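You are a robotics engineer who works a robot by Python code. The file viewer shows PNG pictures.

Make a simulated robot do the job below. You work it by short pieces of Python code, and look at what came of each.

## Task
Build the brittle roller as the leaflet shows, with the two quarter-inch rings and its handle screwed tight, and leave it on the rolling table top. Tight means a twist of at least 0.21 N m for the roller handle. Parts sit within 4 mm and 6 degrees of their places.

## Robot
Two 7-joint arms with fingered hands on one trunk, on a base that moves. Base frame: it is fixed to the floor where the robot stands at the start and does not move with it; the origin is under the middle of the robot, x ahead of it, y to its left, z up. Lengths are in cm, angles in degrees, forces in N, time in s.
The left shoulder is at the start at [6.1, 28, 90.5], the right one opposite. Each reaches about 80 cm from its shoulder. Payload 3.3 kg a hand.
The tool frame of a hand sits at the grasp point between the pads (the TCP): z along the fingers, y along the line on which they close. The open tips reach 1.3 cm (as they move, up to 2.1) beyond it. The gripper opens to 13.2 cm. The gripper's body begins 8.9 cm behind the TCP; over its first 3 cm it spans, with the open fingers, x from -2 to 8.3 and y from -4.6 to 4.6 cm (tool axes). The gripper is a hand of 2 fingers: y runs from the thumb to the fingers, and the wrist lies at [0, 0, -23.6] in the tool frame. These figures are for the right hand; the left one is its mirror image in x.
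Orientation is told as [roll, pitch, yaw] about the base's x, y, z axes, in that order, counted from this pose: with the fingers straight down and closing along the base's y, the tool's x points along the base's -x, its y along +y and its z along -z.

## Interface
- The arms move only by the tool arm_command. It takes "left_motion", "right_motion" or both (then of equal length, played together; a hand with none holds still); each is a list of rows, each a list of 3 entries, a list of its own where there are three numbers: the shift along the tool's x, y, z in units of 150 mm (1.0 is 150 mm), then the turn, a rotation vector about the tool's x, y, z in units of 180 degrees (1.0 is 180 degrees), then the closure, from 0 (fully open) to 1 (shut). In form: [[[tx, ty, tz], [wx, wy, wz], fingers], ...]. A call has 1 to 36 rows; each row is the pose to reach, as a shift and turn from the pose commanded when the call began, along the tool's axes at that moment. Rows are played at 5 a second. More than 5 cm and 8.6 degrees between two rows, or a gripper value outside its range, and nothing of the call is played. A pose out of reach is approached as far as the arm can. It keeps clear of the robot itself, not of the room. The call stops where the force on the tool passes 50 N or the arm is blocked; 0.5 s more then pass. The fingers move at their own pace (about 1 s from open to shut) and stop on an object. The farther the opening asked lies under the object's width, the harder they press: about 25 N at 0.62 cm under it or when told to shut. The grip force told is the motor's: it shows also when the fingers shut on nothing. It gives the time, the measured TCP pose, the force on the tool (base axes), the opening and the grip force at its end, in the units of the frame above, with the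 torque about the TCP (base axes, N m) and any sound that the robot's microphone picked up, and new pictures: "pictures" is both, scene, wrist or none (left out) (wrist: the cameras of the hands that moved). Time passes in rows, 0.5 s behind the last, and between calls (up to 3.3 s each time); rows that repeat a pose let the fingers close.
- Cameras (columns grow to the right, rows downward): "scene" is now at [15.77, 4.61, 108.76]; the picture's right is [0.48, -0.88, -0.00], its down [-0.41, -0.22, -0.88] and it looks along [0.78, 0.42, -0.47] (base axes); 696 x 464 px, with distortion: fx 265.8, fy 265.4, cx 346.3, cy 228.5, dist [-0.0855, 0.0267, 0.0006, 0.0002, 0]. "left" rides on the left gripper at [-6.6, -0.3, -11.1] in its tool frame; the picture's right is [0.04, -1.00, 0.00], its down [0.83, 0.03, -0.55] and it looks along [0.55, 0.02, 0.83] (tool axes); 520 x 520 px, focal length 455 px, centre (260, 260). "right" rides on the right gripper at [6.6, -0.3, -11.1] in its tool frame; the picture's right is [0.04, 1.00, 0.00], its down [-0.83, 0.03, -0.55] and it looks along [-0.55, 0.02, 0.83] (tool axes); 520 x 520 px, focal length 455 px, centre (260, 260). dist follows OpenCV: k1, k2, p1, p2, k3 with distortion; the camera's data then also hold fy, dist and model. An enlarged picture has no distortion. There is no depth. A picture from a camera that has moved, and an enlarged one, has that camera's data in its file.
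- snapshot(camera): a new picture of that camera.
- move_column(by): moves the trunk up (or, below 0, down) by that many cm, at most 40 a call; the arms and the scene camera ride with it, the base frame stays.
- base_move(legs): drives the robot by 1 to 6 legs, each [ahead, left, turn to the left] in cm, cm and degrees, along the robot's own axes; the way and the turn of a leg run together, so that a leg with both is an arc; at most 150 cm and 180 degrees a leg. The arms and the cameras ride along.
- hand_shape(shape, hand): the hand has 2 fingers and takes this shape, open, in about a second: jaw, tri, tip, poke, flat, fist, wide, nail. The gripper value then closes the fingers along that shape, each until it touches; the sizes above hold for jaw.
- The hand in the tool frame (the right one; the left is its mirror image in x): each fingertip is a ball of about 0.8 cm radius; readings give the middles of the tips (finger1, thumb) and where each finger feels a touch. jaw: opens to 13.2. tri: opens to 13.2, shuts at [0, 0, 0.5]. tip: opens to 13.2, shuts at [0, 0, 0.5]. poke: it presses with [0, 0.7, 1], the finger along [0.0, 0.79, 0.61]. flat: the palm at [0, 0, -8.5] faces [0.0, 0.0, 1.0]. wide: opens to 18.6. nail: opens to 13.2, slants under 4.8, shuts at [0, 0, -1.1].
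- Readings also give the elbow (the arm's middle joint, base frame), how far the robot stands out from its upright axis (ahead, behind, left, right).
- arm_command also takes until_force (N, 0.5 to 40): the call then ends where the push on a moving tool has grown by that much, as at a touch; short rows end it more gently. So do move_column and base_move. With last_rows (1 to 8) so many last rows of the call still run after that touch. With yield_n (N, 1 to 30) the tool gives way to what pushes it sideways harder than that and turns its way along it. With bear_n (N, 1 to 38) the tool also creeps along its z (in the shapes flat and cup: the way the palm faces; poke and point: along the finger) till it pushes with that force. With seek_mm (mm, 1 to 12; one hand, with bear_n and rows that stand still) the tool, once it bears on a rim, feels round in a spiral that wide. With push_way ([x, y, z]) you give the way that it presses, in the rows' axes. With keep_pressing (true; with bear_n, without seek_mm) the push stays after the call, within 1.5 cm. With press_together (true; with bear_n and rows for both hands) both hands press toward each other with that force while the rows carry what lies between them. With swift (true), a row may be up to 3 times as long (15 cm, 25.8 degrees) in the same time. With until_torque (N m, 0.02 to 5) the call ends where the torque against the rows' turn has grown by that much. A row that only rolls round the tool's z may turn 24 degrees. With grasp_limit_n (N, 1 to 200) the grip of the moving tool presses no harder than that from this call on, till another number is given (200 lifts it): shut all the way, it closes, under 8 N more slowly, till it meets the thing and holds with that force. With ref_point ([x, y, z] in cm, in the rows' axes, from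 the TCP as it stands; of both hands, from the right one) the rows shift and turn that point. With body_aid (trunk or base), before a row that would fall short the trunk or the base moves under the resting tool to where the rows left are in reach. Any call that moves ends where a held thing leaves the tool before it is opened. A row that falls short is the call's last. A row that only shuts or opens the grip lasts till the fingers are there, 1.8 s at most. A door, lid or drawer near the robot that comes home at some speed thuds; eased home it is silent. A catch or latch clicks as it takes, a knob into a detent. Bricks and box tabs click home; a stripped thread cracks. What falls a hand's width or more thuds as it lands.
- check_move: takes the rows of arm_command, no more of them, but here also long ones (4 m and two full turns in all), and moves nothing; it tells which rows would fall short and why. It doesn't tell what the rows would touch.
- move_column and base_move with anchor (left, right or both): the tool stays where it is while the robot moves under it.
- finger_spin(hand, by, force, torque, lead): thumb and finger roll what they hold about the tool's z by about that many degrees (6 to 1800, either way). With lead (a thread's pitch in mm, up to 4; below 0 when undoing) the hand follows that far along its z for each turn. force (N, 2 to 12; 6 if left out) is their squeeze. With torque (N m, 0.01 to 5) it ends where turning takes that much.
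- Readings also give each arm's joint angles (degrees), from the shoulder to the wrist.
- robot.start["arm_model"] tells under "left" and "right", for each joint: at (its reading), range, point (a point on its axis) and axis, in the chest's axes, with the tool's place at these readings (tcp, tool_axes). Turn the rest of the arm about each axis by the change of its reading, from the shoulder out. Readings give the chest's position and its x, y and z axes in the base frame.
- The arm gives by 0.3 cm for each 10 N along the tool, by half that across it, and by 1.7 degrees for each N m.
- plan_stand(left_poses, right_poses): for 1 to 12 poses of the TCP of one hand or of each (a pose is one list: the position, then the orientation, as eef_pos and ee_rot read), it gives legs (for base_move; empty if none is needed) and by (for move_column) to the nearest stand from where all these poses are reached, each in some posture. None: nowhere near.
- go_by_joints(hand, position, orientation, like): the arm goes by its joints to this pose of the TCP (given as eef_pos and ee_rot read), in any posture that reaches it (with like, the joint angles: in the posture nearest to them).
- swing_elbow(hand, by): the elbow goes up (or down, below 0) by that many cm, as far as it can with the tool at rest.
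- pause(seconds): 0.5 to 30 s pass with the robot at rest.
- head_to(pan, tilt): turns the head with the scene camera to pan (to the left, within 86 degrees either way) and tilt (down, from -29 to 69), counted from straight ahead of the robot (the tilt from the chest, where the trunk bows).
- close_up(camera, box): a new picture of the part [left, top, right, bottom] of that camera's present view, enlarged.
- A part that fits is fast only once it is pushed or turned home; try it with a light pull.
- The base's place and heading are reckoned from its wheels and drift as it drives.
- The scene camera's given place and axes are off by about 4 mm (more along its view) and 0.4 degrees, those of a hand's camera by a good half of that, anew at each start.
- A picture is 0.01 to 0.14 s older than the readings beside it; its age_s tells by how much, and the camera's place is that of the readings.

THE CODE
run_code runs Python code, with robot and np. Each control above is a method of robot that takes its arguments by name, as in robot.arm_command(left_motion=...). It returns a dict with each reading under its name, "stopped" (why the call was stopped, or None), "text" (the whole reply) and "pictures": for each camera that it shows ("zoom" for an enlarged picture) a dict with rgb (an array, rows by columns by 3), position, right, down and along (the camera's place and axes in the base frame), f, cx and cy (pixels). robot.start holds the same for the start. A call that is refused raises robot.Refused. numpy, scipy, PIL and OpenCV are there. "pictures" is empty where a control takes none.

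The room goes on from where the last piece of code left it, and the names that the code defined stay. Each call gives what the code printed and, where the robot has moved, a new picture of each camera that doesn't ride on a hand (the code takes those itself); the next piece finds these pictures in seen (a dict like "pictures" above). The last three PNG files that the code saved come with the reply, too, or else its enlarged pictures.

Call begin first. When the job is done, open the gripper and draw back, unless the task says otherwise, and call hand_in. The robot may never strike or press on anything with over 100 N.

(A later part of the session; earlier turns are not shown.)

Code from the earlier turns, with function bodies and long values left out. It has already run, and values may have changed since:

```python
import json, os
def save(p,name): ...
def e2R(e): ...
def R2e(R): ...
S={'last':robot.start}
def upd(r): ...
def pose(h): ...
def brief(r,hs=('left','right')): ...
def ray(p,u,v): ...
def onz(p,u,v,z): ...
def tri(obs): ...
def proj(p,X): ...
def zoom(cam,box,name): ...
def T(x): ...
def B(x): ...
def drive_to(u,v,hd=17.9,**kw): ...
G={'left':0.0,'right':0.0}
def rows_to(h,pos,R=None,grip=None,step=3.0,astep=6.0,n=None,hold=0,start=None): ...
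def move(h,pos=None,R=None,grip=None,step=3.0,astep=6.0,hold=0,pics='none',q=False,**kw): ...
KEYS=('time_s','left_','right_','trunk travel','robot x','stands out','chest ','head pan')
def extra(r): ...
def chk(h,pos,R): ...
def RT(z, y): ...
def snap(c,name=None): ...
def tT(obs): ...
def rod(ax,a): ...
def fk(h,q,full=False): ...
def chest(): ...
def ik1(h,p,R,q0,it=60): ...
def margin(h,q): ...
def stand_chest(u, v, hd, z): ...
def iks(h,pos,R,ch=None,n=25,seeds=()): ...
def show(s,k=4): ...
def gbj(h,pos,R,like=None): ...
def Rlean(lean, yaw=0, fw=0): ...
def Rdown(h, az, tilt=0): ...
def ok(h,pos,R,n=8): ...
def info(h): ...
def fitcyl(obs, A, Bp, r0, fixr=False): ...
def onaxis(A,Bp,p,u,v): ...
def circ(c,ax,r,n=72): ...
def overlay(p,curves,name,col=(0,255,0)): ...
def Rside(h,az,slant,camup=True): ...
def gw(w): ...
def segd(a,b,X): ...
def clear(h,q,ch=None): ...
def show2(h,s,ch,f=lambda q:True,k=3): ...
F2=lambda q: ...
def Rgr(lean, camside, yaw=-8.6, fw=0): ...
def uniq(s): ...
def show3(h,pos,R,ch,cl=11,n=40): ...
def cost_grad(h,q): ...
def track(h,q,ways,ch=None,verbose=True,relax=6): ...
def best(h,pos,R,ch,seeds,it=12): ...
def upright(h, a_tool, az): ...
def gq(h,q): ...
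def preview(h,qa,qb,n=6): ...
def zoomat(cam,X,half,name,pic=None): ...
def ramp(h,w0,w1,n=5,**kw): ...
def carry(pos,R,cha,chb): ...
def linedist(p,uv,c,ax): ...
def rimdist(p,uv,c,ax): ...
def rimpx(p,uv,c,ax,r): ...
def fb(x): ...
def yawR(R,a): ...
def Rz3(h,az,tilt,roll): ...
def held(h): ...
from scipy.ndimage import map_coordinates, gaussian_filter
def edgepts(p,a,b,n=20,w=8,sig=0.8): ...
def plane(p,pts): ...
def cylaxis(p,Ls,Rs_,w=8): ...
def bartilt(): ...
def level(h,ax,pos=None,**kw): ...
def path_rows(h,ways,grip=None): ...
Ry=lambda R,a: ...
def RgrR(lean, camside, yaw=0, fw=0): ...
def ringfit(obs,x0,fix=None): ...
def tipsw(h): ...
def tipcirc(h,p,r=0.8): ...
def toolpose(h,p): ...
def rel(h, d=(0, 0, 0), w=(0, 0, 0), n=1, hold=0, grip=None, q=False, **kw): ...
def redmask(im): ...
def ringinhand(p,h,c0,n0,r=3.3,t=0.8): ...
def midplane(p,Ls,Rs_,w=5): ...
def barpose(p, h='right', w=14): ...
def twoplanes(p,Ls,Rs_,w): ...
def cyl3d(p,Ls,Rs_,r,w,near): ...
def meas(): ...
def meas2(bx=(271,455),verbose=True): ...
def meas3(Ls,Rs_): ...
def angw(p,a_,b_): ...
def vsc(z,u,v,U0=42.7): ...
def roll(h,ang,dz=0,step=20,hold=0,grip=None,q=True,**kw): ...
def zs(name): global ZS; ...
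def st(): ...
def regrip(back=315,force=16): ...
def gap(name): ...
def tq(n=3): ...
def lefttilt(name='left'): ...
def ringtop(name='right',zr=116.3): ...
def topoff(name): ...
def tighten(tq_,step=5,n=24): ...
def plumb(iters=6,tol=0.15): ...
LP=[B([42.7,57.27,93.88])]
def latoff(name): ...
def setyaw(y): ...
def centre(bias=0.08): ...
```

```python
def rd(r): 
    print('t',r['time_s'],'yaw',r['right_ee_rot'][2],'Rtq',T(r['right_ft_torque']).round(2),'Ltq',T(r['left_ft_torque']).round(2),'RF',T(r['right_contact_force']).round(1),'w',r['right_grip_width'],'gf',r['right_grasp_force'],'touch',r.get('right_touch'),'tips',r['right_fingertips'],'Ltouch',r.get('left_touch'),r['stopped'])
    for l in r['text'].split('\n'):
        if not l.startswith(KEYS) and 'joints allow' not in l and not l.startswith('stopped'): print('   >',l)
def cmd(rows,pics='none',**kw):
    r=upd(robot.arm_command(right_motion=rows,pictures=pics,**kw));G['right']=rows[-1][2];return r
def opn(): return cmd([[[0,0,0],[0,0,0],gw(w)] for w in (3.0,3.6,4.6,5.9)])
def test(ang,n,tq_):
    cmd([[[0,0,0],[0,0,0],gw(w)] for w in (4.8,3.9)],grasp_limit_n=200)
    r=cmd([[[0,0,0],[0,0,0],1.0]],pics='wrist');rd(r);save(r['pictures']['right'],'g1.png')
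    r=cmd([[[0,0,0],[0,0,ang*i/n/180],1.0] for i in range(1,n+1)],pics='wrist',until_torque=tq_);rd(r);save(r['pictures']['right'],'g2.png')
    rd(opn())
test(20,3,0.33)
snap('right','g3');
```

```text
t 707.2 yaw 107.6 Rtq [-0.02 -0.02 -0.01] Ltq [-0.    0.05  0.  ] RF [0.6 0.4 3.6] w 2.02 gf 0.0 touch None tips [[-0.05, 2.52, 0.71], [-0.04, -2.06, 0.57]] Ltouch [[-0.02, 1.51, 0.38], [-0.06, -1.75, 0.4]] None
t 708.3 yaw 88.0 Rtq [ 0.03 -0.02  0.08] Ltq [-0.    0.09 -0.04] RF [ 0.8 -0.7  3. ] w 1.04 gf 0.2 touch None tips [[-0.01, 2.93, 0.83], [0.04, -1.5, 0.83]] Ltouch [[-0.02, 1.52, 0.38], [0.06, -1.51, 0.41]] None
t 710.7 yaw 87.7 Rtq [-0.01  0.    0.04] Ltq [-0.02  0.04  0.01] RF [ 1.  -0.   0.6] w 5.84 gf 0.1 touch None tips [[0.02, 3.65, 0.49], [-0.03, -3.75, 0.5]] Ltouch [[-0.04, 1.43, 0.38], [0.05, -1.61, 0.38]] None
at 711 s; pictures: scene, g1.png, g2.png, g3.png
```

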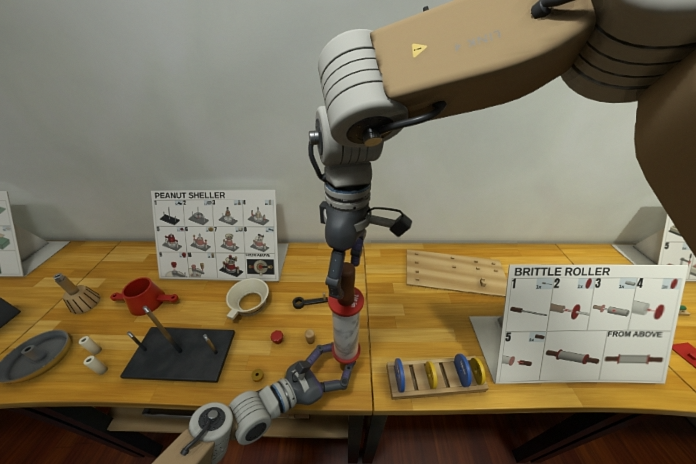

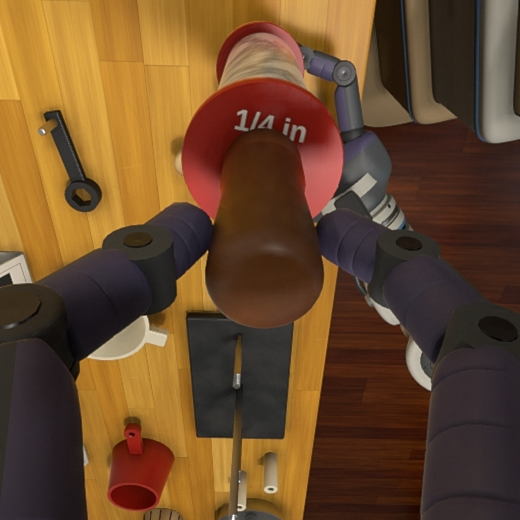

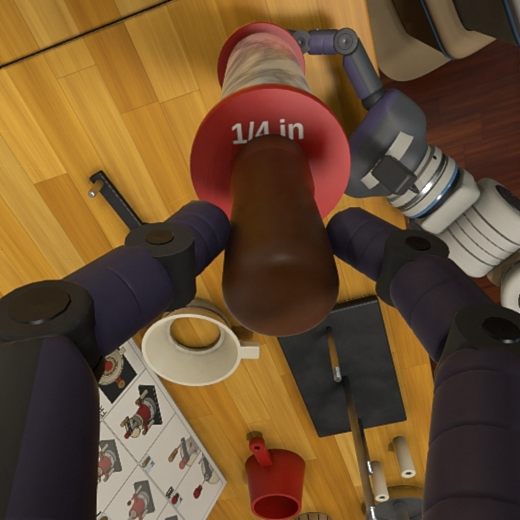

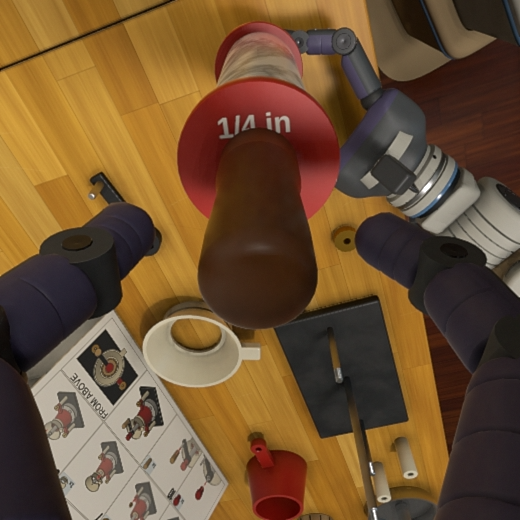

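```python
centre()
ramp('right',5.9,3.5,5,grasp_limit_n=200);rd(S['last'])
r=rel('right',grip=1.0,hold=3,grasp_limit_n=200,q=True);rd(r)
snap('right','g1')
if r['right_grasp_force']>20:
    r=cmd([[[0,0,0],[0,0,20*i/3/180],1.0] for i in range(1,4)],pics='wrist',until_torque=0.33);rd(r);save(r['pictures']['right'],'g2.png')
rd(opn());snap('right','g3');
```

```text
o1 l,r 83.5 437.5 w 354.0 off y 0.007
o2 l,r 96.5 447.5 w 351.0 off y 0.112
shift [-0.11 -0.07 -0.  ]
w 3.45 None
t 717.9 yaw 107.9 Rtq [0.02 0.   0.  ] Ltq [-0.02  0.04  0.02] RF [0.5 0.3 0.4] w 3.45 gf 0.1 touch None tips [[-0.02, 2.47, 0.51], [-0.06, -2.71, 0.47]] Ltouch [[-0.05, 1.36, 0.37], [-0.06, -1.71, 0.45]] None
t 719.4 yaw 107.9 Rtq [ 0.01 -0.01 -0.03] Ltq [-0.04 -0.02 -0.03] RF [-0.1 -0.1  2.7] w 1.93 gf 0.0 touch None tips [[-0.02, 2.82, 0.68], [0.03, -1.82, 0.58]] Ltouch [[-0.01, 1.39, 0.48], [0.01, -1.74, 0.44]] None
t 721.4 yaw 107.9 Rtq [-0.01  0.    0.  ] Ltq [ 0.01  0.05 -0.03] RF [-0.8 -0.2 -0.3] w 5.77 gf 0.3 touch None tips [[-0.03, 3.69, 0.68], [0.04, -3.81, 0.55]] Ltouch [[0.04, 1.45, 0.43], [-0.02, -1.79, 0.44]] None
at 721 s; pictures: scene, o2.png, g1.png, g3.png
```

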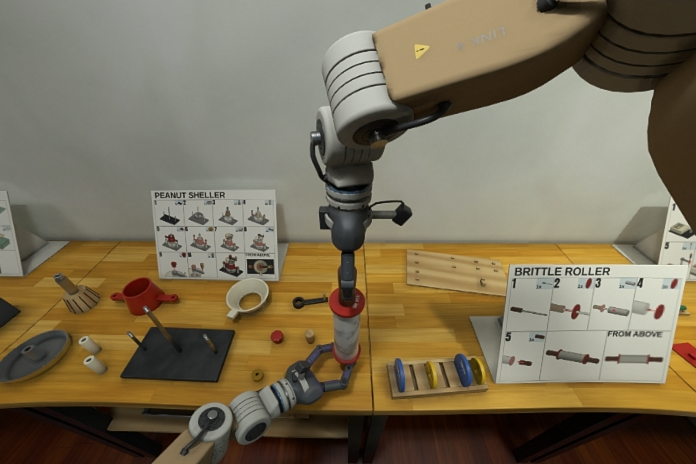

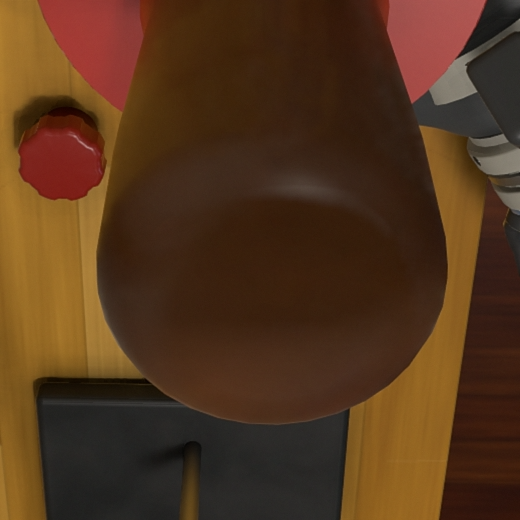

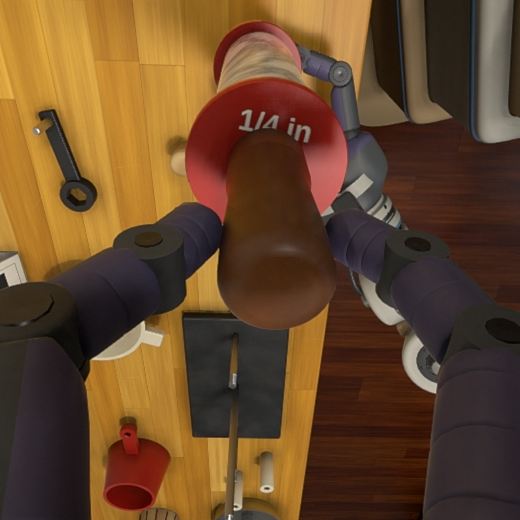

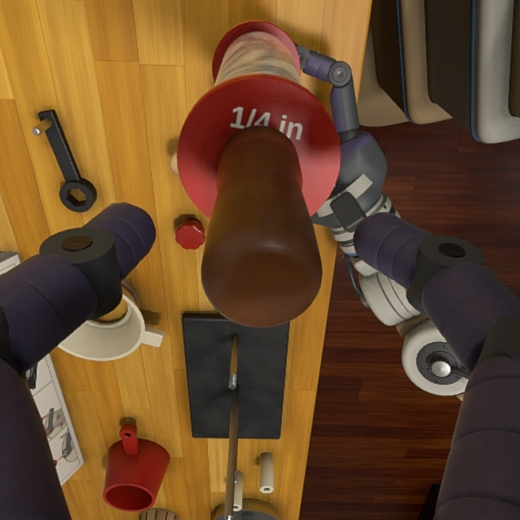

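```python
rel('right',(0,0,7),n=4)
r=cmd([[[0,0,0],[0,0,0],1.0]]*6);rd(r)
r=cmd([[[0,0,0],[0,0,0],0.0]]*3);rd(r)
r=upd(robot.hand_shape(shape='jaw',hand='right'));G['right']=0.0;rd(r)
r=cmd([[[0,0,0],[0,0,0],1.0]]*6,grasp_limit_n=200);rd(r)
r=cmd([[[0,0,0],[0,0,0],gw(5.9)]]*3);rd(r)
ringtop();gap('s1')
```

```text
right at T [ 42.96  56.93 129.71] F [-0.  -0.1  0.4] mean None T [-0.04  0.   -0.02] w 5.81 gf 0.1 stop None
t 725.6 yaw 107.9 Rtq [-0.03 -0.03  0.02] Ltq [-0.04  0.06  0.03] RF [ 0.8 -0.2 -0.5] w 0.01 gf 25.1 touch None tips [[-0.04, 0.72, 0.57], [0.03, -0.77, 0.51]] Ltouch [[-0.05, 1.43, 0.43], [0.0, -1.71, 0.4]] None
t 727.0 yaw 107.9 Rtq [ 0.03 -0.01 -0.02] Ltq [-0.02  0.1   0.  ] RF [0.3 0.2 0.2] w 13.21 gf 0.2 touch None tips [[-0.01, 7.42, 0.61], [-0.05, -7.43, 0.43]] Ltouch [[0.04, 1.39, 0.41], [-0.03, -1.74, 0.39]] None
t 727.9 yaw 107.9 Rtq [-0.05  0.04  0.02] Ltq [-0.03  0.06  0.02] RF [ 0.1 -0.3 -0.7] w 13.21 gf 0.1 touch None tips [[-0.01, 7.42, 0.61], [-0.05, -7.43, 0.43]] Ltouch [[0.01, 1.37, 0.34], [-0.08, -1.66, 0.42]] None
t 734.4 yaw 107.9 Rtq [ 0.05 -0.03 -0.01] Ltq [-0.01  0.03  0.  ] RF [-0.1 -0.3  0. ] w 1.04 gf 0.1 touch None tips [[-0.02, 0.36, 0.6], [0.0, -2.43, 0.43]] Ltouch [[0.05, 1.45, 0.44], [-0.02, -1.68, 0.47]] None
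t 735.9 yaw 107.9 Rtq [ 0.02 -0.04  0.  ] Ltq [-0.04  0.04  0.  ] RF [ 0.9 -0.1 -0.6] w 5.85 gf 0.0 touch None tips [[0.04, 3.76, 0.47], [0.0, -3.82, 0.46]] Ltouch [[0.02, 1.46, 0.41], [0.05, -1.74, 0.43]] None
ring2 [ 43.18  57.13 116.3 ] r 3.26 n 73 rel right [0.18 0.23] rel left [ 0.23 -0.41]
xc 348.5 handle bottom 354.5 ring bottom 418.5 diff 64.0 top 95.5
at 736 s; pictures: scene, right.png, s1.png
```

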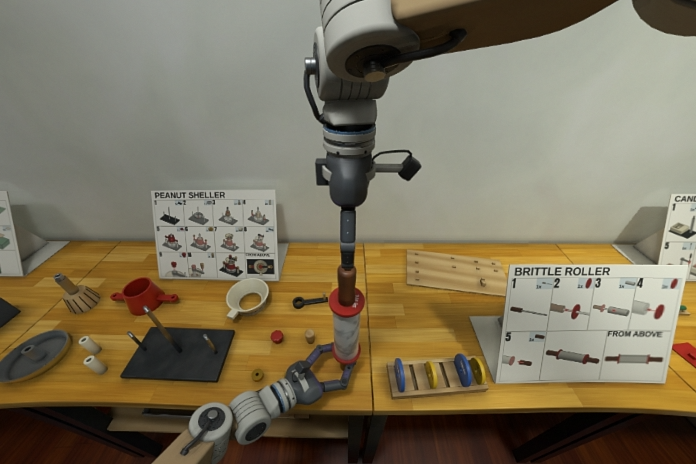

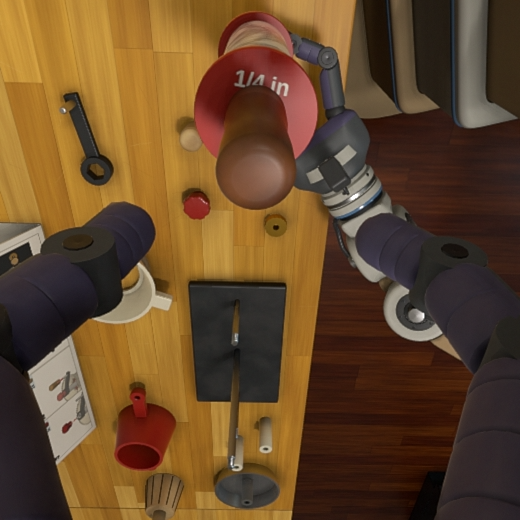

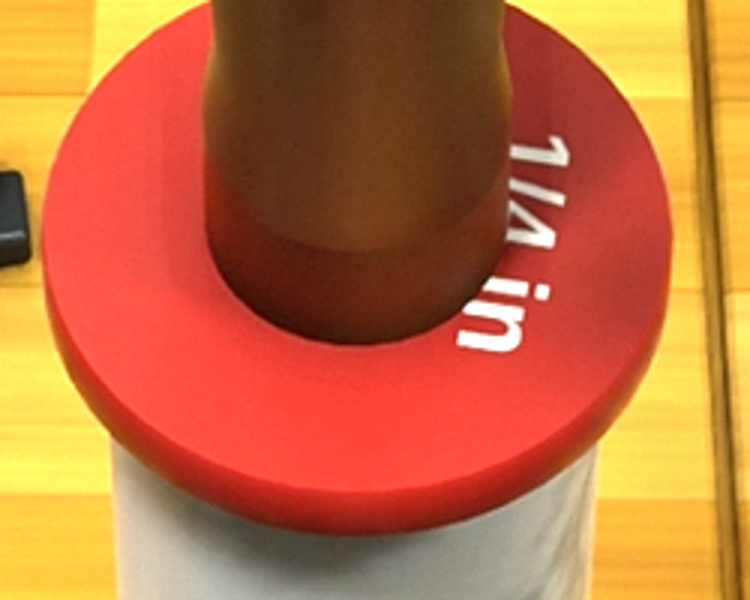

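```python
rel('right',(0.18,0.2,-7.1),n=6,until_force=4)
centre()
ramp('right',5.9,3.5,5,grasp_limit_n=24);rd(S['last'])
for w in (2.9,2.3,2.3):
    r=cmd([[[0,0,0],[0,0,0],gw(w)]]*2);rd(r)
    if r['right_grasp_force']>20: break
snap('right','g1')
if r['right_grasp_force']>20:
    r=cmd([[[0,0,0],[0,0,20*i/3/180],gw(2.3)] for i in range(1,4)],pics='wrist',until_torque=0.33);rd(r);save(r['pictures']['right'],'g2.png')
rd(opn());snap('right','g3');
```

```text
right at T [ 43.08  57.2  122.59] F [ 0.3  0.1 -0.5] mean None T [0.03 0.04 0.04] w 5.85 gf 0.2 stop None
o1 l,r 70.5 428.5 w 358.0 off y -0.091
o2 l,r 97.5 452.5 w 355.0 off y 0.138
shift [-0.14 -0.17 -0.  ]
w 3.36 None
t 746.3 yaw 107.9 Rtq [-0.02 -0.    0.  ] Ltq [-0.04  0.06  0.  ] RF [-0.   0.2 -0.1] w 3.36 gf 0.1 touch None tips [[-0.05, 2.27, 0.58], [-0.02, -2.55, 0.32]] Ltouch [[-0.04, 1.4, 0.36], [-0.05, -1.68, 0.39]] None
t 747.6 yaw 107.9 Rtq [-0.02  0.01 -0.02] Ltq [-0.05  0.04  0.04] RF [-0.2 -0.6  0.1] w 3.07 gf 7.3 touch None tips [[0.03, 2.17, 0.46], [0.02, -2.28, 0.37]] Ltouch [[0.03, 1.39, 0.4], [-0.03, -1.68, 0.38]] None
t 748.5 yaw 107.9 Rtq [ 0.    0.01 -0.04] Ltq [-0.07  0.05  0.04] RF [ 0.2 -0.4 -0.3] w 2.87 gf 23.2 touch None tips [[0.03, 2.17, 0.46], [-0.01, -2.3, 0.53]] Ltouch [[0.0, 1.5, 0.41], [0.06, -1.74, 0.31]] None
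t 749.7 yaw 88.2 Rtq [-0.05  0.02  0.08] Ltq [-0.02  0.04 -0.12] RF [ 0.3 -0.1  0.2] w 2.86 gf 22.7 touch None tips [[0.03, 2.17, 0.46], [-0.06, -2.21, 0.4]] Ltouch [[0.01, 1.6, 0.36], [-0.05, -1.53, 0.45]] None
t 751.5 yaw 88.1 Rtq [-0.01 -0.01 -0.03] Ltq [ 0.02  0.05 -0.01] RF [-0.2 -0.8  0.4] w 5.81 gf 0.0 touch None tips [[0.04, 3.73, 0.46], [-0.04, -3.71, 0.38]] Ltouch [[0.0, 1.51, 0.38], [-0.03, -1.64, 0.38]] None
at 752 s; pictures: scene, g1.png, g2.png, g3.png
```

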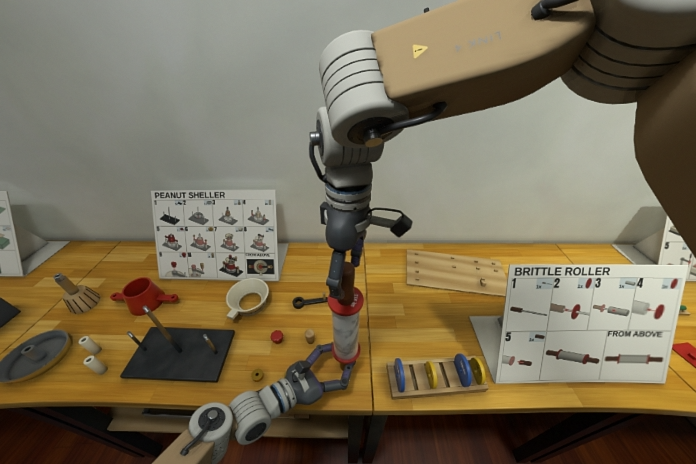

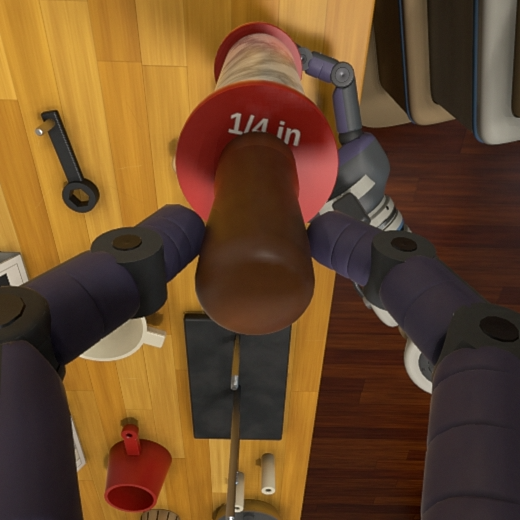

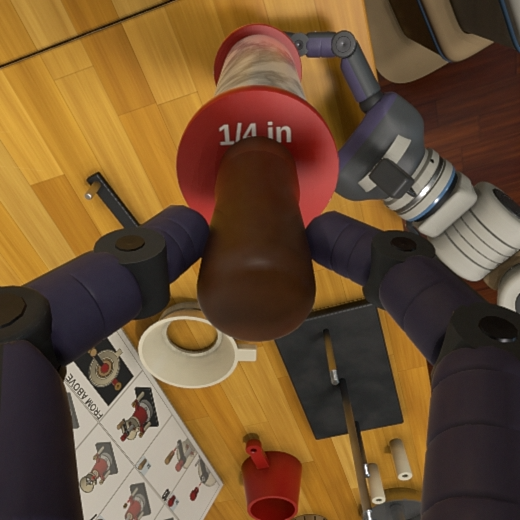

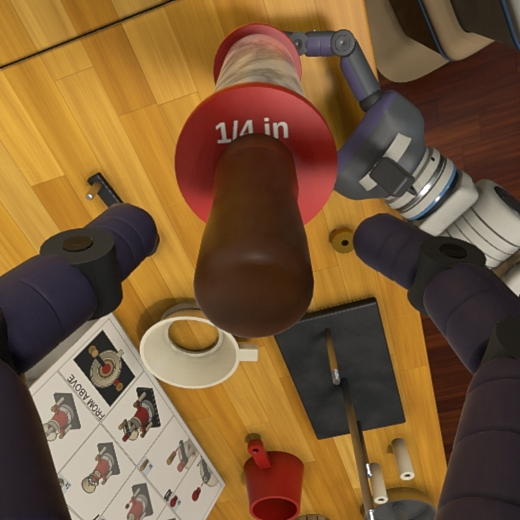

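```python
rel('right',(0,0,8),n=4)
def sh(r,tag=''): print(tag,'t',r['time_s'],'w',r['right_grip_width'],'gf',r['right_grasp_force'],'tips',r['right_fingertips'],'touch',r.get('right_touch'),r['stopped'])
for w in (4.5,3,1.5,0.5,0,0):
    sh(cmd([[[0,0,0],[0,0,0],gw(w)]]*2),w)
sh(upd(robot.pause(seconds=1)),'pause')
for k in range(3):
    sh(cmd([[[0,0,0],[0,0,0],gw(5.9)]]*2),'open')
    sh(cmd([[[0,0,0],[0,0,0],1.0]]*2,grasp_limit_n=(16,24,200)[k]),'shut')
    sh(upd(robot.pause(seconds=1.5)),'pause')
sh(cmd([[[0,0,0],[0,0,0],gw(5.9)]]*2),'open')
ringtop();
```

```text
right at T [ 43.06  56.9  130.56] F [ 0.5 -0.6 -0.3] mean None T [-0.01 -0.01  0.  ] w 5.84 gf 0.0 stop None
4.5 t 754.0 w 4.38 gf 0.1 tips [[-0.02, 3.01, 0.48], [-0.02, -3.12, 0.55]] touch None None
3 t 755.0 w 2.5 gf 0.1 tips [[-0.02, 1.31, 0.21], [0.07, -1.74, 0.34]] touch None None
1.5 t 756.0 w 1.34 gf 0.0 tips [[-0.02, 0.84, 0.21], [-0.01, -1.13, 0.28]] touch None None
0.5 t 757.2 w 0.38 gf 0.1 tips [[0.05, 1.01, 0.46], [-0.04, -1.06, 0.5]] touch None None
0 t 758.1 w 0.04 gf 24.0 tips [[0.01, 0.75, 0.61], [0.02, -0.66, 0.53]] touch None None
0 t 758.7 w 0.04 gf 23.8 tips [[0.01, 0.75, 0.61], [0.02, -0.66, 0.53]] touch None None
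pause t 759.7 w 0.04 gf 23.6 tips [[-0.07, 0.93, 0.52], [0.02, -0.66, 0.53]] touch None None
open t 760.9 w 5.86 gf 0.1 tips [[0.01, 3.71, 0.58], [0.02, -3.78, 0.51]] touch None None
shut t 763.6 w 0.0 gf 16.4 tips [[-0.05, 0.94, 0.59], [0.05, -0.66, 0.39]] touch None None
pause t 765.1 w 0.0 gf 15.6 tips [[-0.05, 0.94, 0.59], [0.05, -0.66, 0.39]] touch None None
open t 766.3 w 5.82 gf 0.0 tips [[-0.02, 3.72, 0.52], [0.04, -3.81, 0.5]] touch None None
shut t 769.0 w 0.0 gf 23.9 tips [[0.01, 0.89, 0.55], [-0.08, -0.6, 0.55]] touch None None
pause t 770.5 w 0.0 gf 24.3 tips [[0.01, 0.89, 0.55], [-0.08, -0.6, 0.55]] touch None None
open t 771.7 w 5.9 gf 0.1 tips [[0.07, 3.69, 0.56], [0.01, -3.8, 0.39]] touch None None
shut t 774.6 w 0.0 gf 25.5 tips [[-0.04, 0.74, 0.63], [0.03, -0.8, 0.45]] touch None None
pause t 776.1 w 0.0 gf 24.8 tips [[-0.04, 0.74, 0.63], [0.03, -0.8, 0.45]] touch None None
open t 777.5 w 5.89 gf 0.0 tips [[-0.03, 3.63, 0.5], [0.03, -3.86, 0.5]] touch None None
ring2 [ 43.11  57.08 116.3 ] r 3.26 n 78 rel right [0.   0.13] rel left [ 0.14 -0.48]
at 778 s; pictures: scene, right.png
```

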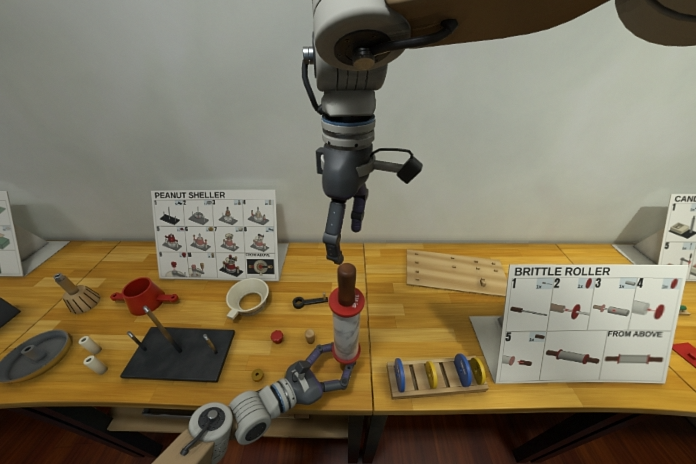

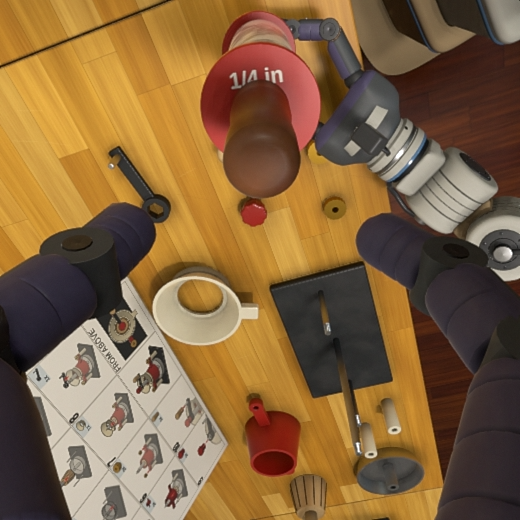

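```python
r=robot.pause(seconds=0.5)
print(r['text'])
import inspect
snap('scene','a.png'); snap('right','b.png'); snap('left','c.png')
```

```text
time_s: 778.0
left_eef_pos: [23.2, 67.98, 93.86]
left_ee_rot: [3.9, -78.5, -36.4]
left_contact_force: [0.3, 0.4, -2.0]
left_mean force: [0.26, 0.46, -2.08]
left_ft_torque: [0.01, 0.05, 0.03]
left_grip_width: 2.89
left_grasp_force: 24.7
left_shape: jaw
left_fingertips: [[-0.06, 1.9, 0.35], [-0.06, -2.16, 0.34]]
left_touch: [[0.02, 1.37, 0.4], [-0.01, -1.73, 0.31]]
left_joint angles: [18.1, -1.8, -34.8, 47.9, -34.8, 15.2, 81.8]
left_elbow: [-18.41, 82.05, 113.34]
right_eef_pos: [23.48, 67.43, 130.61]
right_ee_rot: [0.0, -0.1, 88.1]
right_contact_force: [-0.9, -1.0, -1.0]
right_mean force: [0.41, -0.37, 0.03]
right_ft_torque: [-0.01, 0.01, -0.01]
right_grip_width: 5.89
right_grasp_force: 0.0
right_shape: jaw
right_fingertips: [[-0.03, 3.63, 0.5], [0.03, -3.86, 0.5]]
right_joint angles: [141.3, -1.5, -125.7, 82.5, -60.7, 55.2, 27.8]
right_elbow: [16.71, 44.82, 161.5]
trunk travel left (down, up): [-68.1, 8.0]
robot x, y, heading: [-15.06, 53.8, 33.9]
stands out: [46.1, 31.0, 34.1, 34.3]
chest position: [-14.56, 53.87, 139.77]
chest axes: [[0.8301, 0.5576, -0.0045], [-0.5576, 0.8301, 0.0], [0.0037, 0.0025, 1.0]]
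head pan, tilt: [-15.0, 38.1]
at 778 s; pictures: scene, a.png.png, b.png.png, c.png.png
```

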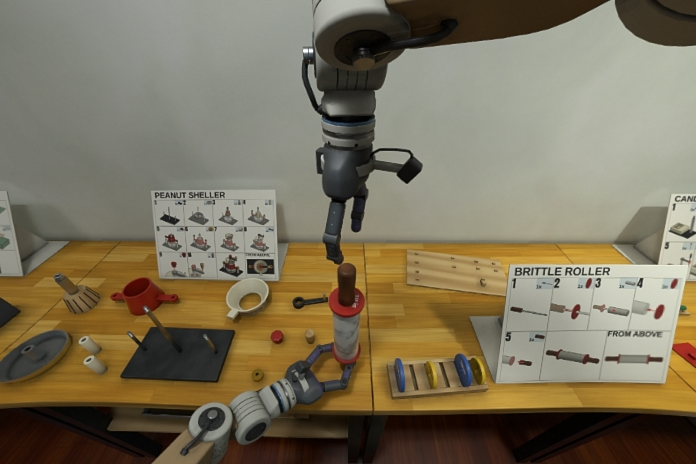

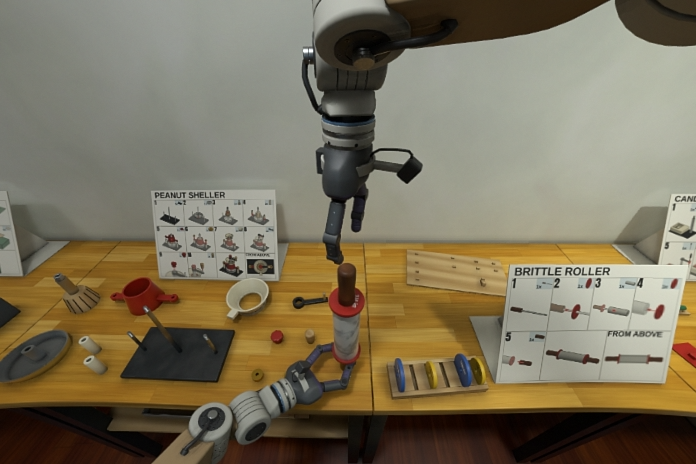

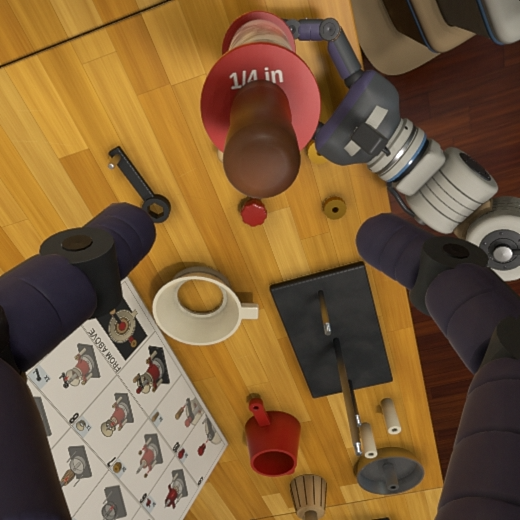

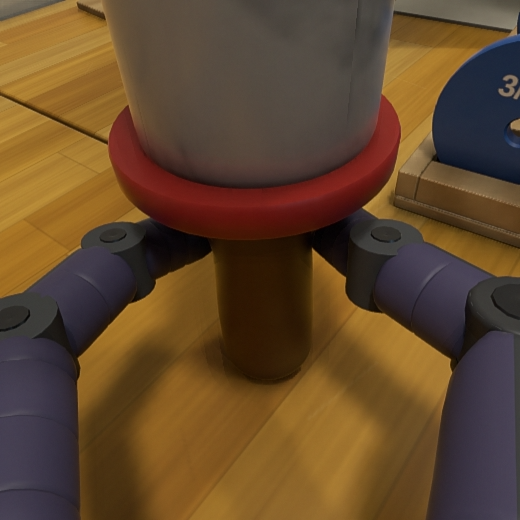

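```python
r=upd(robot.hand_shape(shape='jaw',hand='right'));G['right']=0.0;sh(r,'shape')
for w in (8,5.9,4.5,3.5,2.5):
    r=cmd([[[0,0,0],[0,0,0],gw(w)]]*2);sh(r,f'cmd {w}')
r=cmd([[[0,0,0],[0,0,0],gw(5.9)]]*2);sh(r,'5.9')
c,pt=ringtop()
```

```text
shape t 778.9 w 13.0 gf 0.0 tips [[0.03, 7.49, 0.53], [0.01, -7.5, 0.44]] touch None None
cmd 8 t 780.5 w 8.02 gf 0.0 tips [[0.02, 4.73, 0.51], [0.01, -4.93, 0.53]] touch None None
cmd 5.9 t 782.1 w 5.86 gf 0.2 tips [[0.02, 3.71, 0.47], [0.01, -3.84, 0.51]] touch None None
cmd 4.5 t 783.3 w 4.41 gf 0.1 tips [[0.03, 3.0, 0.43], [-0.01, -3.12, 0.51]] touch None None
cmd 3.5 t 784.3 w 3.47 gf 0.1 tips [[-0.03, 2.55, 0.51], [0.05, -2.62, 0.48]] touch None None
cmd 2.5 t 785.4 w 2.45 gf 0.1 tips [[-0.04, 1.83, 0.53], [-0.04, -2.0, 0.44]] touch None None
5.9 t 786.4 w 5.85 gf 0.1 tips [[-0.02, 3.67, 0.54], [0.02, -3.79, 0.49]] touch None None
ring2 [ 43.1   57.07 116.3 ] r 3.26 n 81 rel right [-0.    0.12] rel left [ 0.13 -0.49]
at 786 s; pictures: scene, right.png
```

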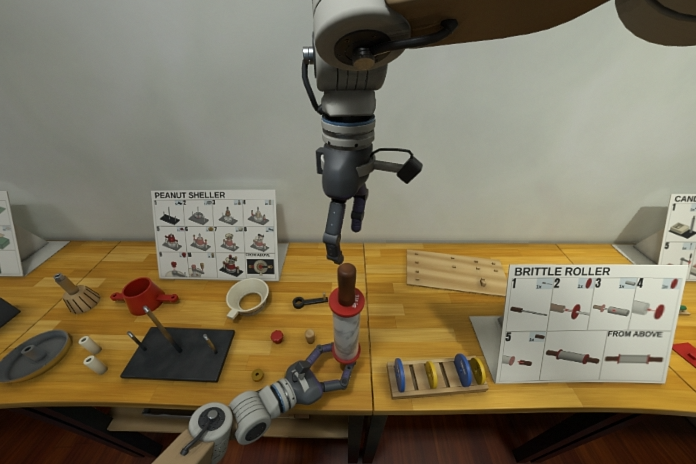

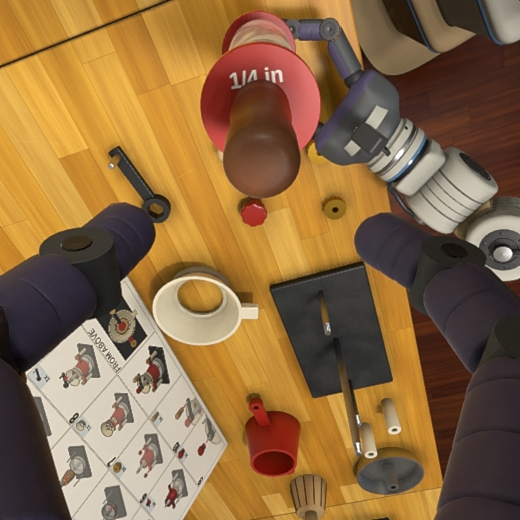

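```python
r=rel('right',(0,0.1,-8.0),n=6,hold=2,until_force=6)
centre(0.08)
upd(robot.pause(seconds=0.5));latoff('o3');st();zs('zs');
```

```text
right at T [ 43.17  57.11 122.63] F [ 0.  -0.9 -0.6] mean [ 0.   0.1 -0.2] T [ 0.04 -0.03 -0.01] w 5.85 gf 0.1 stop None
o1 l,r 80.5 435.5 w 355.0 off y -0.015
o2 l,r 69.5 422.5 w 353.0 off y -0.124
shift [ 0.12 -0.1  -0.  ]
o3 l,r 83.5 434.5 w 351.0 off y -0.006
R [ 43.12  56.98 122.45] yaw [0.1, -0.1, 107.6] j7 17.7 F [-0.6  0.1 -0.2] Tq [ 0.02 -0.01 -0.01] | L F [-0.   0.9 -1.9] Tq [-0.02  0.03  0.02] w 5.85 None
at 796 s; pictures: scene, o2.png, o3.png, zs.png
```

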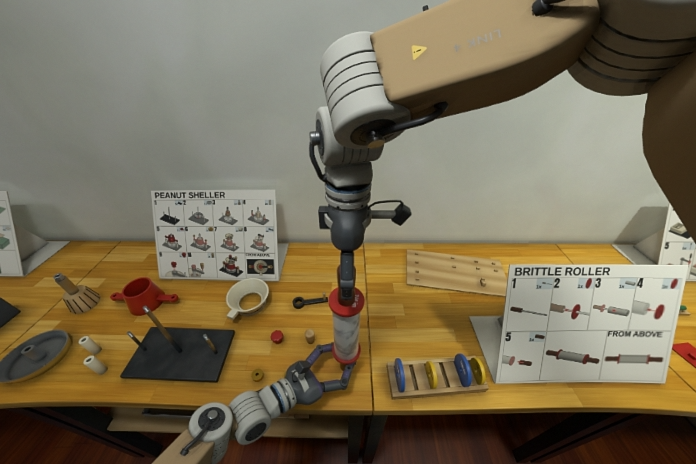

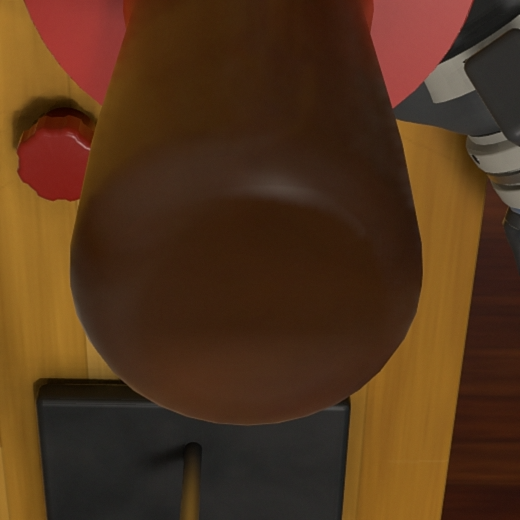

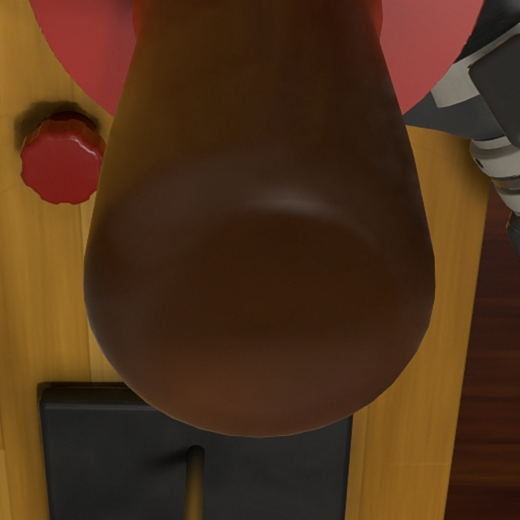

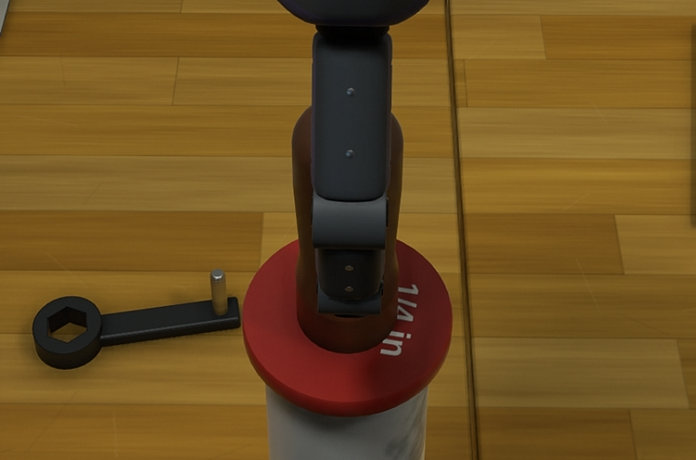

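```python
r=cmd([[[0,0,0],[0,0,0],gw(w)] for w in (5.2,4.6,4.0)],grasp_limit_n=16);sh(r,'4.0')
r=cmd([[[0,0,0],[0,0,0],gw(w)] for w in (3.5,3.5)]);sh(r,'3.5')
r=cmd([[[0,0,0],[0,0,0],1.0]]*3,pics='wrist',grasp_limit_n=16);print(r['text']);save(r['pictures']['right'],'g1.png');zs('zs');
```

```text
4.0 t 797.0 w 3.88 gf 0.1 tips [[-0.03, 2.72, 0.52], [-0.02, -2.82, 0.48]] touch None None
3.5 t 797.8 w 3.5 gf 0.1 tips [[0.01, 2.47, 0.51], [-0.04, -2.58, 0.5]] touch None None
time_s: 799.1
left_eef_pos: [23.18, 67.88, 93.98]
left_ee_rot: [4.1, -78.5, -36.8]
left_contact_force: [-1.9, -0.4, -1.3]
left_mean force: [-0.57, -0.26, -1.96]
left_ft_torque: [0.02, -0.03, -0.05]
left_grip_width: 2.9
left_grasp_force: 24.7
left_shape: jaw
left_fingertips: [[-0.06, 1.9, 0.35], [0.06, -2.25, 0.37]]
left_touch: [[0.0, 1.38, 0.4], [-0.05, -1.67, 0.44]]
left_joint angles: [18.1, -1.7, -34.9, 47.9, -34.9, 15.2, 81.8]
left_elbow: [-18.24, 82.32, 113.2]
right_eef_pos: [23.43, 67.56, 122.52]
right_ee_rot: [0.1, -0.1, 107.6]
right_contact_force: [0.7, -0.2, 1.6]
right_mean force: [-0.1, 0.09, 1.7]
right_ft_torque: [0.03, -0.01, 0.01]
right_grip_width: 2.21
right_grasp_force: 0.1
right_shape: jaw
right_fingertips: [[0.0, 2.98, 0.58], [-0.03, -1.61, 0.68]]
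right_joint angles: [133.8, 0.0, -128.2, 91.1, -50.8, 42.9, 17.6]
right_elbow: [19.43, 45.94, 159.05]
right joints allow a turn about the tool's z of: [170.0, -200.0]
trunk travel left (down, up): [-68.1, 8.0]
robot x, y, heading: [-15.06, 53.8, 33.9]
stands out: [45.5, 31.0, 34.1, 34.4]
chest position: [-14.76, 53.93, 139.95]
chest axes: [[0.8301, 0.5576, -0.0041], [-0.5576, 0.8301, -0.0001], [0.0034, 0.0024, 1.0]]
head pan, tilt: [-15.0, 38.1]
at 799 s; pictures: scene, g1.png, zs.png
```

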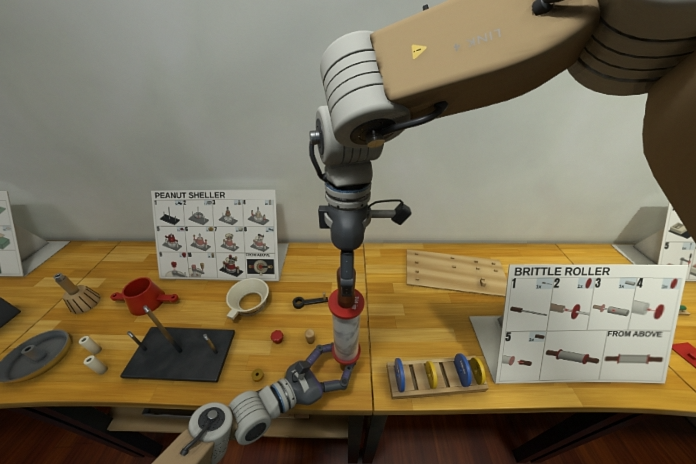

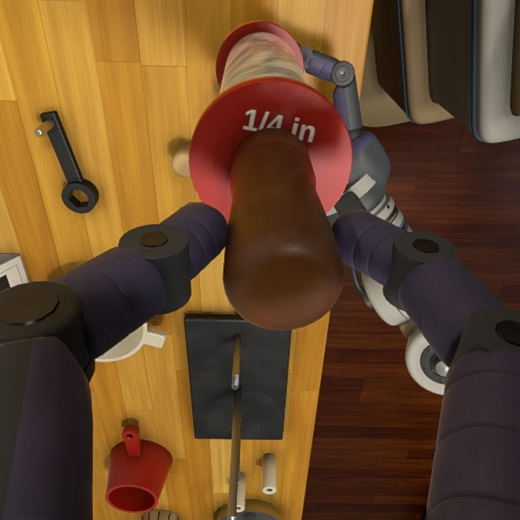

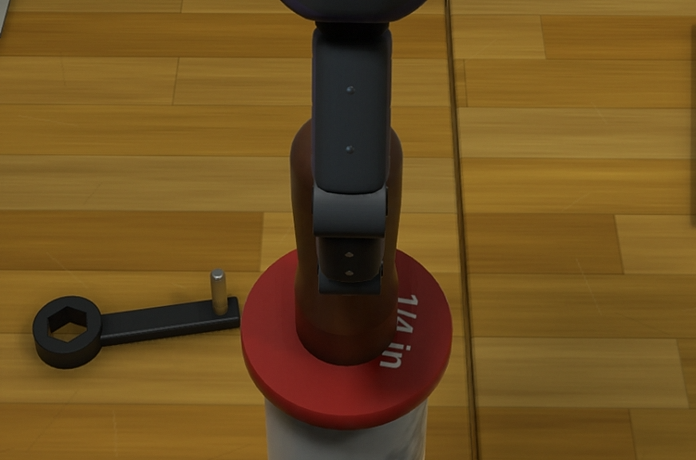

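```python
r=upd(robot.pause(seconds=0.5));rd(r)
snap('right','g1');zs('zs');
```

```text
t 799.6 yaw 107.7 Rtq [-0.01  0.03 -0.01] Ltq [ 0.05 -0.06 -0.03] RF [1.5 0.4 0.2] w 2.46 gf 0.1 touch None tips [[-0.06, 3.53, 0.62], [-0.02, -1.1, 0.61]] Ltouch [[-0.01, 1.39, 0.36], [0.03, -1.77, 0.41]] None
at 800 s; pictures: scene, g1.png, zs.png
```

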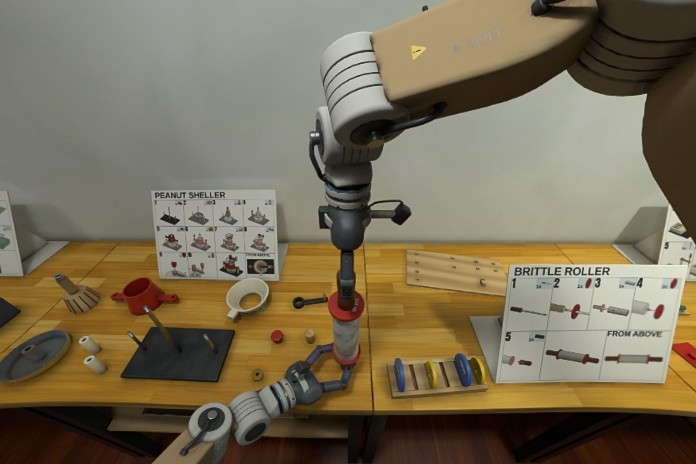

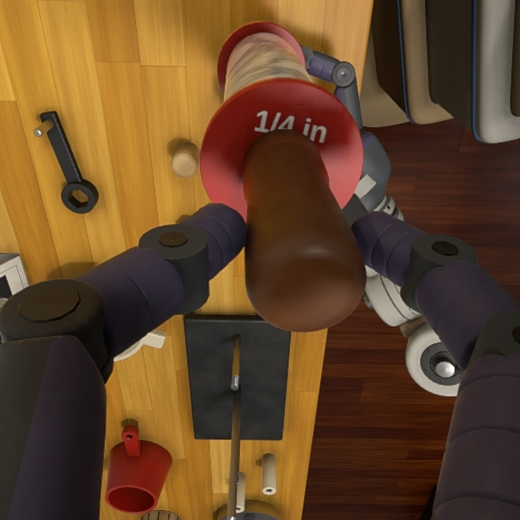

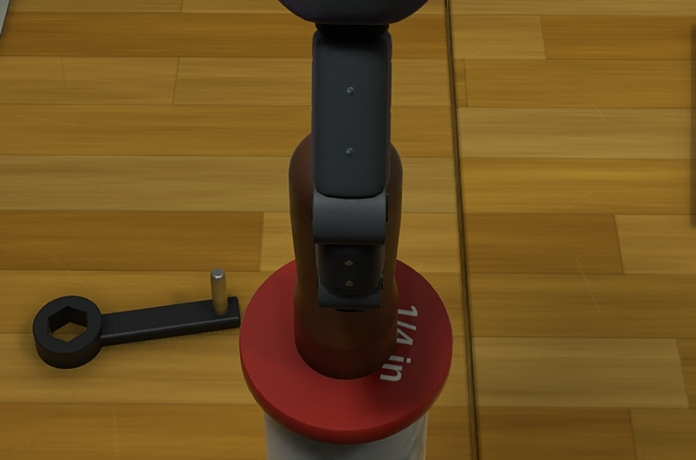

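```python
r=cmd([[[0,0,0],[0,0,0],gw(w)] for w in (2.6,3.0,3.3,3.3,3.3)]);rd(r)
r=cmd([[[0,0,0],[0,0,0],gw(w)] for w in (3.8,4.6,5.9,5.9)]);rd(r)
upd(robot.pause(seconds=1.0));latoff('o3');zs('zs');st()
```

```text
t 800.8 yaw 107.5 Rtq [ 0.    0.01 -0.02] Ltq [-0.05  0.08  0.02] RF [ 0.1 -0.3 -0.9] w 3.19 gf 0.1 touch None tips [[-0.01, 2.39, 0.57], [0.0, -2.54, 0.55]] Ltouch [[0.03, 1.42, 0.42], [0.0, -1.72, 0.4]] None
t 802.6 yaw 107.5 Rtq [0.04 0.06 0.01] Ltq [-0.02  0.07  0.  ] RF [ 0.1  0.5 -0.1] w 5.74 gf 0.1 touch None tips [[-0.05, 3.66, 0.66], [0.05, -3.79, 0.49]] Ltouch [[-0.02, 1.44, 0.4], [0.04, -1.69, 0.37]] None
o3 l,r 93.5 445.5 w 352.0 off y 0.089
R [ 43.18  56.98 122.45] yaw [0.2, -0.1, 107.5] j7 17.7 F [-0.9  0.2  0.1] Tq [-0.02  0.02  0.02] | L F [ 0.8  0.5 -2.9] Tq [-0.06  0.05  0.01] w 5.74 None
at 804 s; pictures: scene, o3.png, zs.png
```

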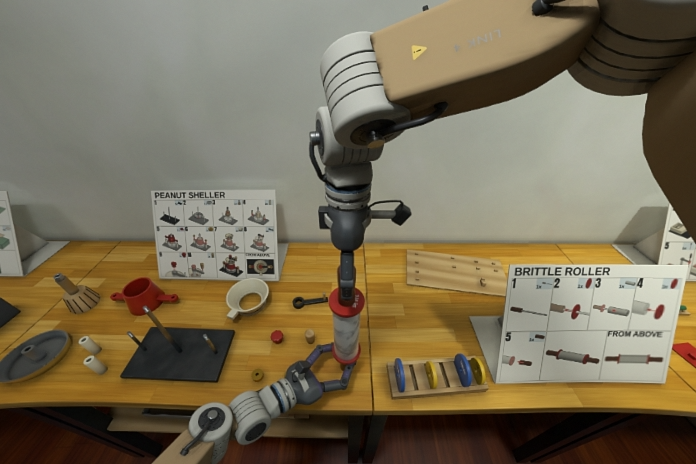

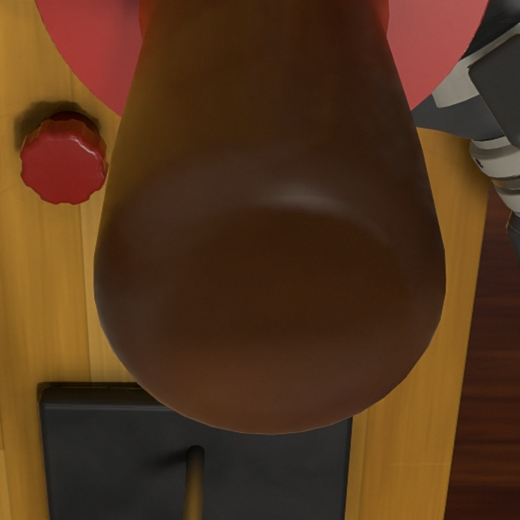

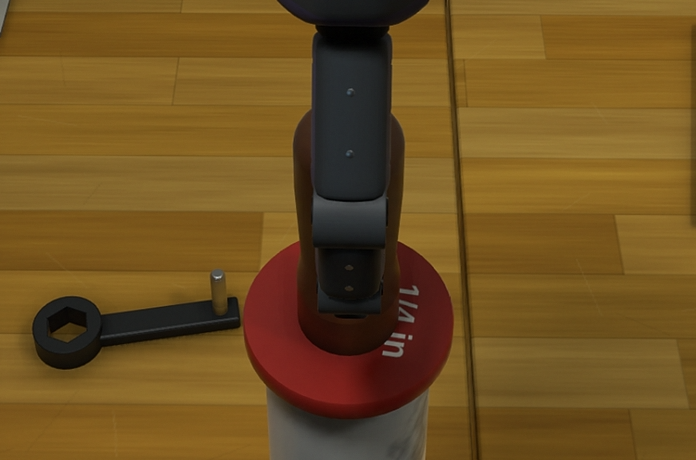

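```python
rel('right',(0,0,5.0),n=4,hold=1)
r=cmd([[[0,0,0],[0,0,0],gw(w)] for w in (3,0.5,0.3,0.3)],grasp_limit_n=200);rd(r)
r=rel('right',(0,0,-2.0),n=16,until_force=4);rd(r)
r=upd(robot.pause(seconds=0.5));rd(r);print(r['right_mean force'],r['left_mean force'])
zs('zs');snap('right','g1')
rel('right',(0,0,1.5),n=3,hold=1)
```

```text
right at T [ 43.29  57.04 127.62] F [ 0.7  0.1 -0.1] mean None T [ 0.04 -0.02  0.01] w 5.74 gf 0.0 stop None
t 807.7 yaw 107.6 Rtq [-0.01  0.01  0.01] Ltq [-0.04  0.06  0.01] RF [ 0.7 -0.3  0.3] w 0.38 gf 0.2 touch None tips [[-0.05, 0.66, 0.42], [0.06, -0.93, 0.41]] Ltouch [[0.05, 1.44, 0.37], [0.0, -1.75, 0.4]] None
right at T [ 43.16  56.96 126.06] F [0.8 0.7 1.7] mean None T [-0.01 -0.01 -0.05] w 0.29 gf 0.1 stop stopped in row 15 (right hand): the force on the tool changed by as much as was asked; the commanded pose now lies on the row's line, as far along as the tool got
t 811.3 yaw 107.6 Rtq [-0.01 -0.01 -0.05] Ltq [-0.05  0.06  0.  ] RF [0.8 0.7 1.7] w 0.29 gf 0.1 touch None tips [[0.01, 0.87, 0.46], [0.06, -1.01, 0.58]] Ltouch [[-0.01, 1.47, 0.36], [0.0, -1.69, 0.42]] stopped in row 15 (right hand): the force on the tool changed by as much as was asked; the commanded pose now lies on the row's line, as far along as the tool got
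t 811.8 yaw 107.6 Rtq [ 0.01 -0.03 -0.02] Ltq [-0.05  0.06  0.01] RF [ 0.5 -0.1  1.7] w 0.29 gf 0.0 touch None tips [[0.01, 0.87, 0.46], [0.06, -1.01, 0.58]] Ltouch [[0.01, 1.44, 0.38], [0.02, -1.68, 0.39]] None
[-0.06, -0.07, 1.27] [-0.21, 0.22, -1.86]
right at T [ 43.13  57.04 127.55] F [-0.2  0.1  0.6] mean None T [-0.01 -0.01 -0.01] w 0.23 gf 0.1 stop None
at 813 s; pictures: scene, zs.png, g1.png
```

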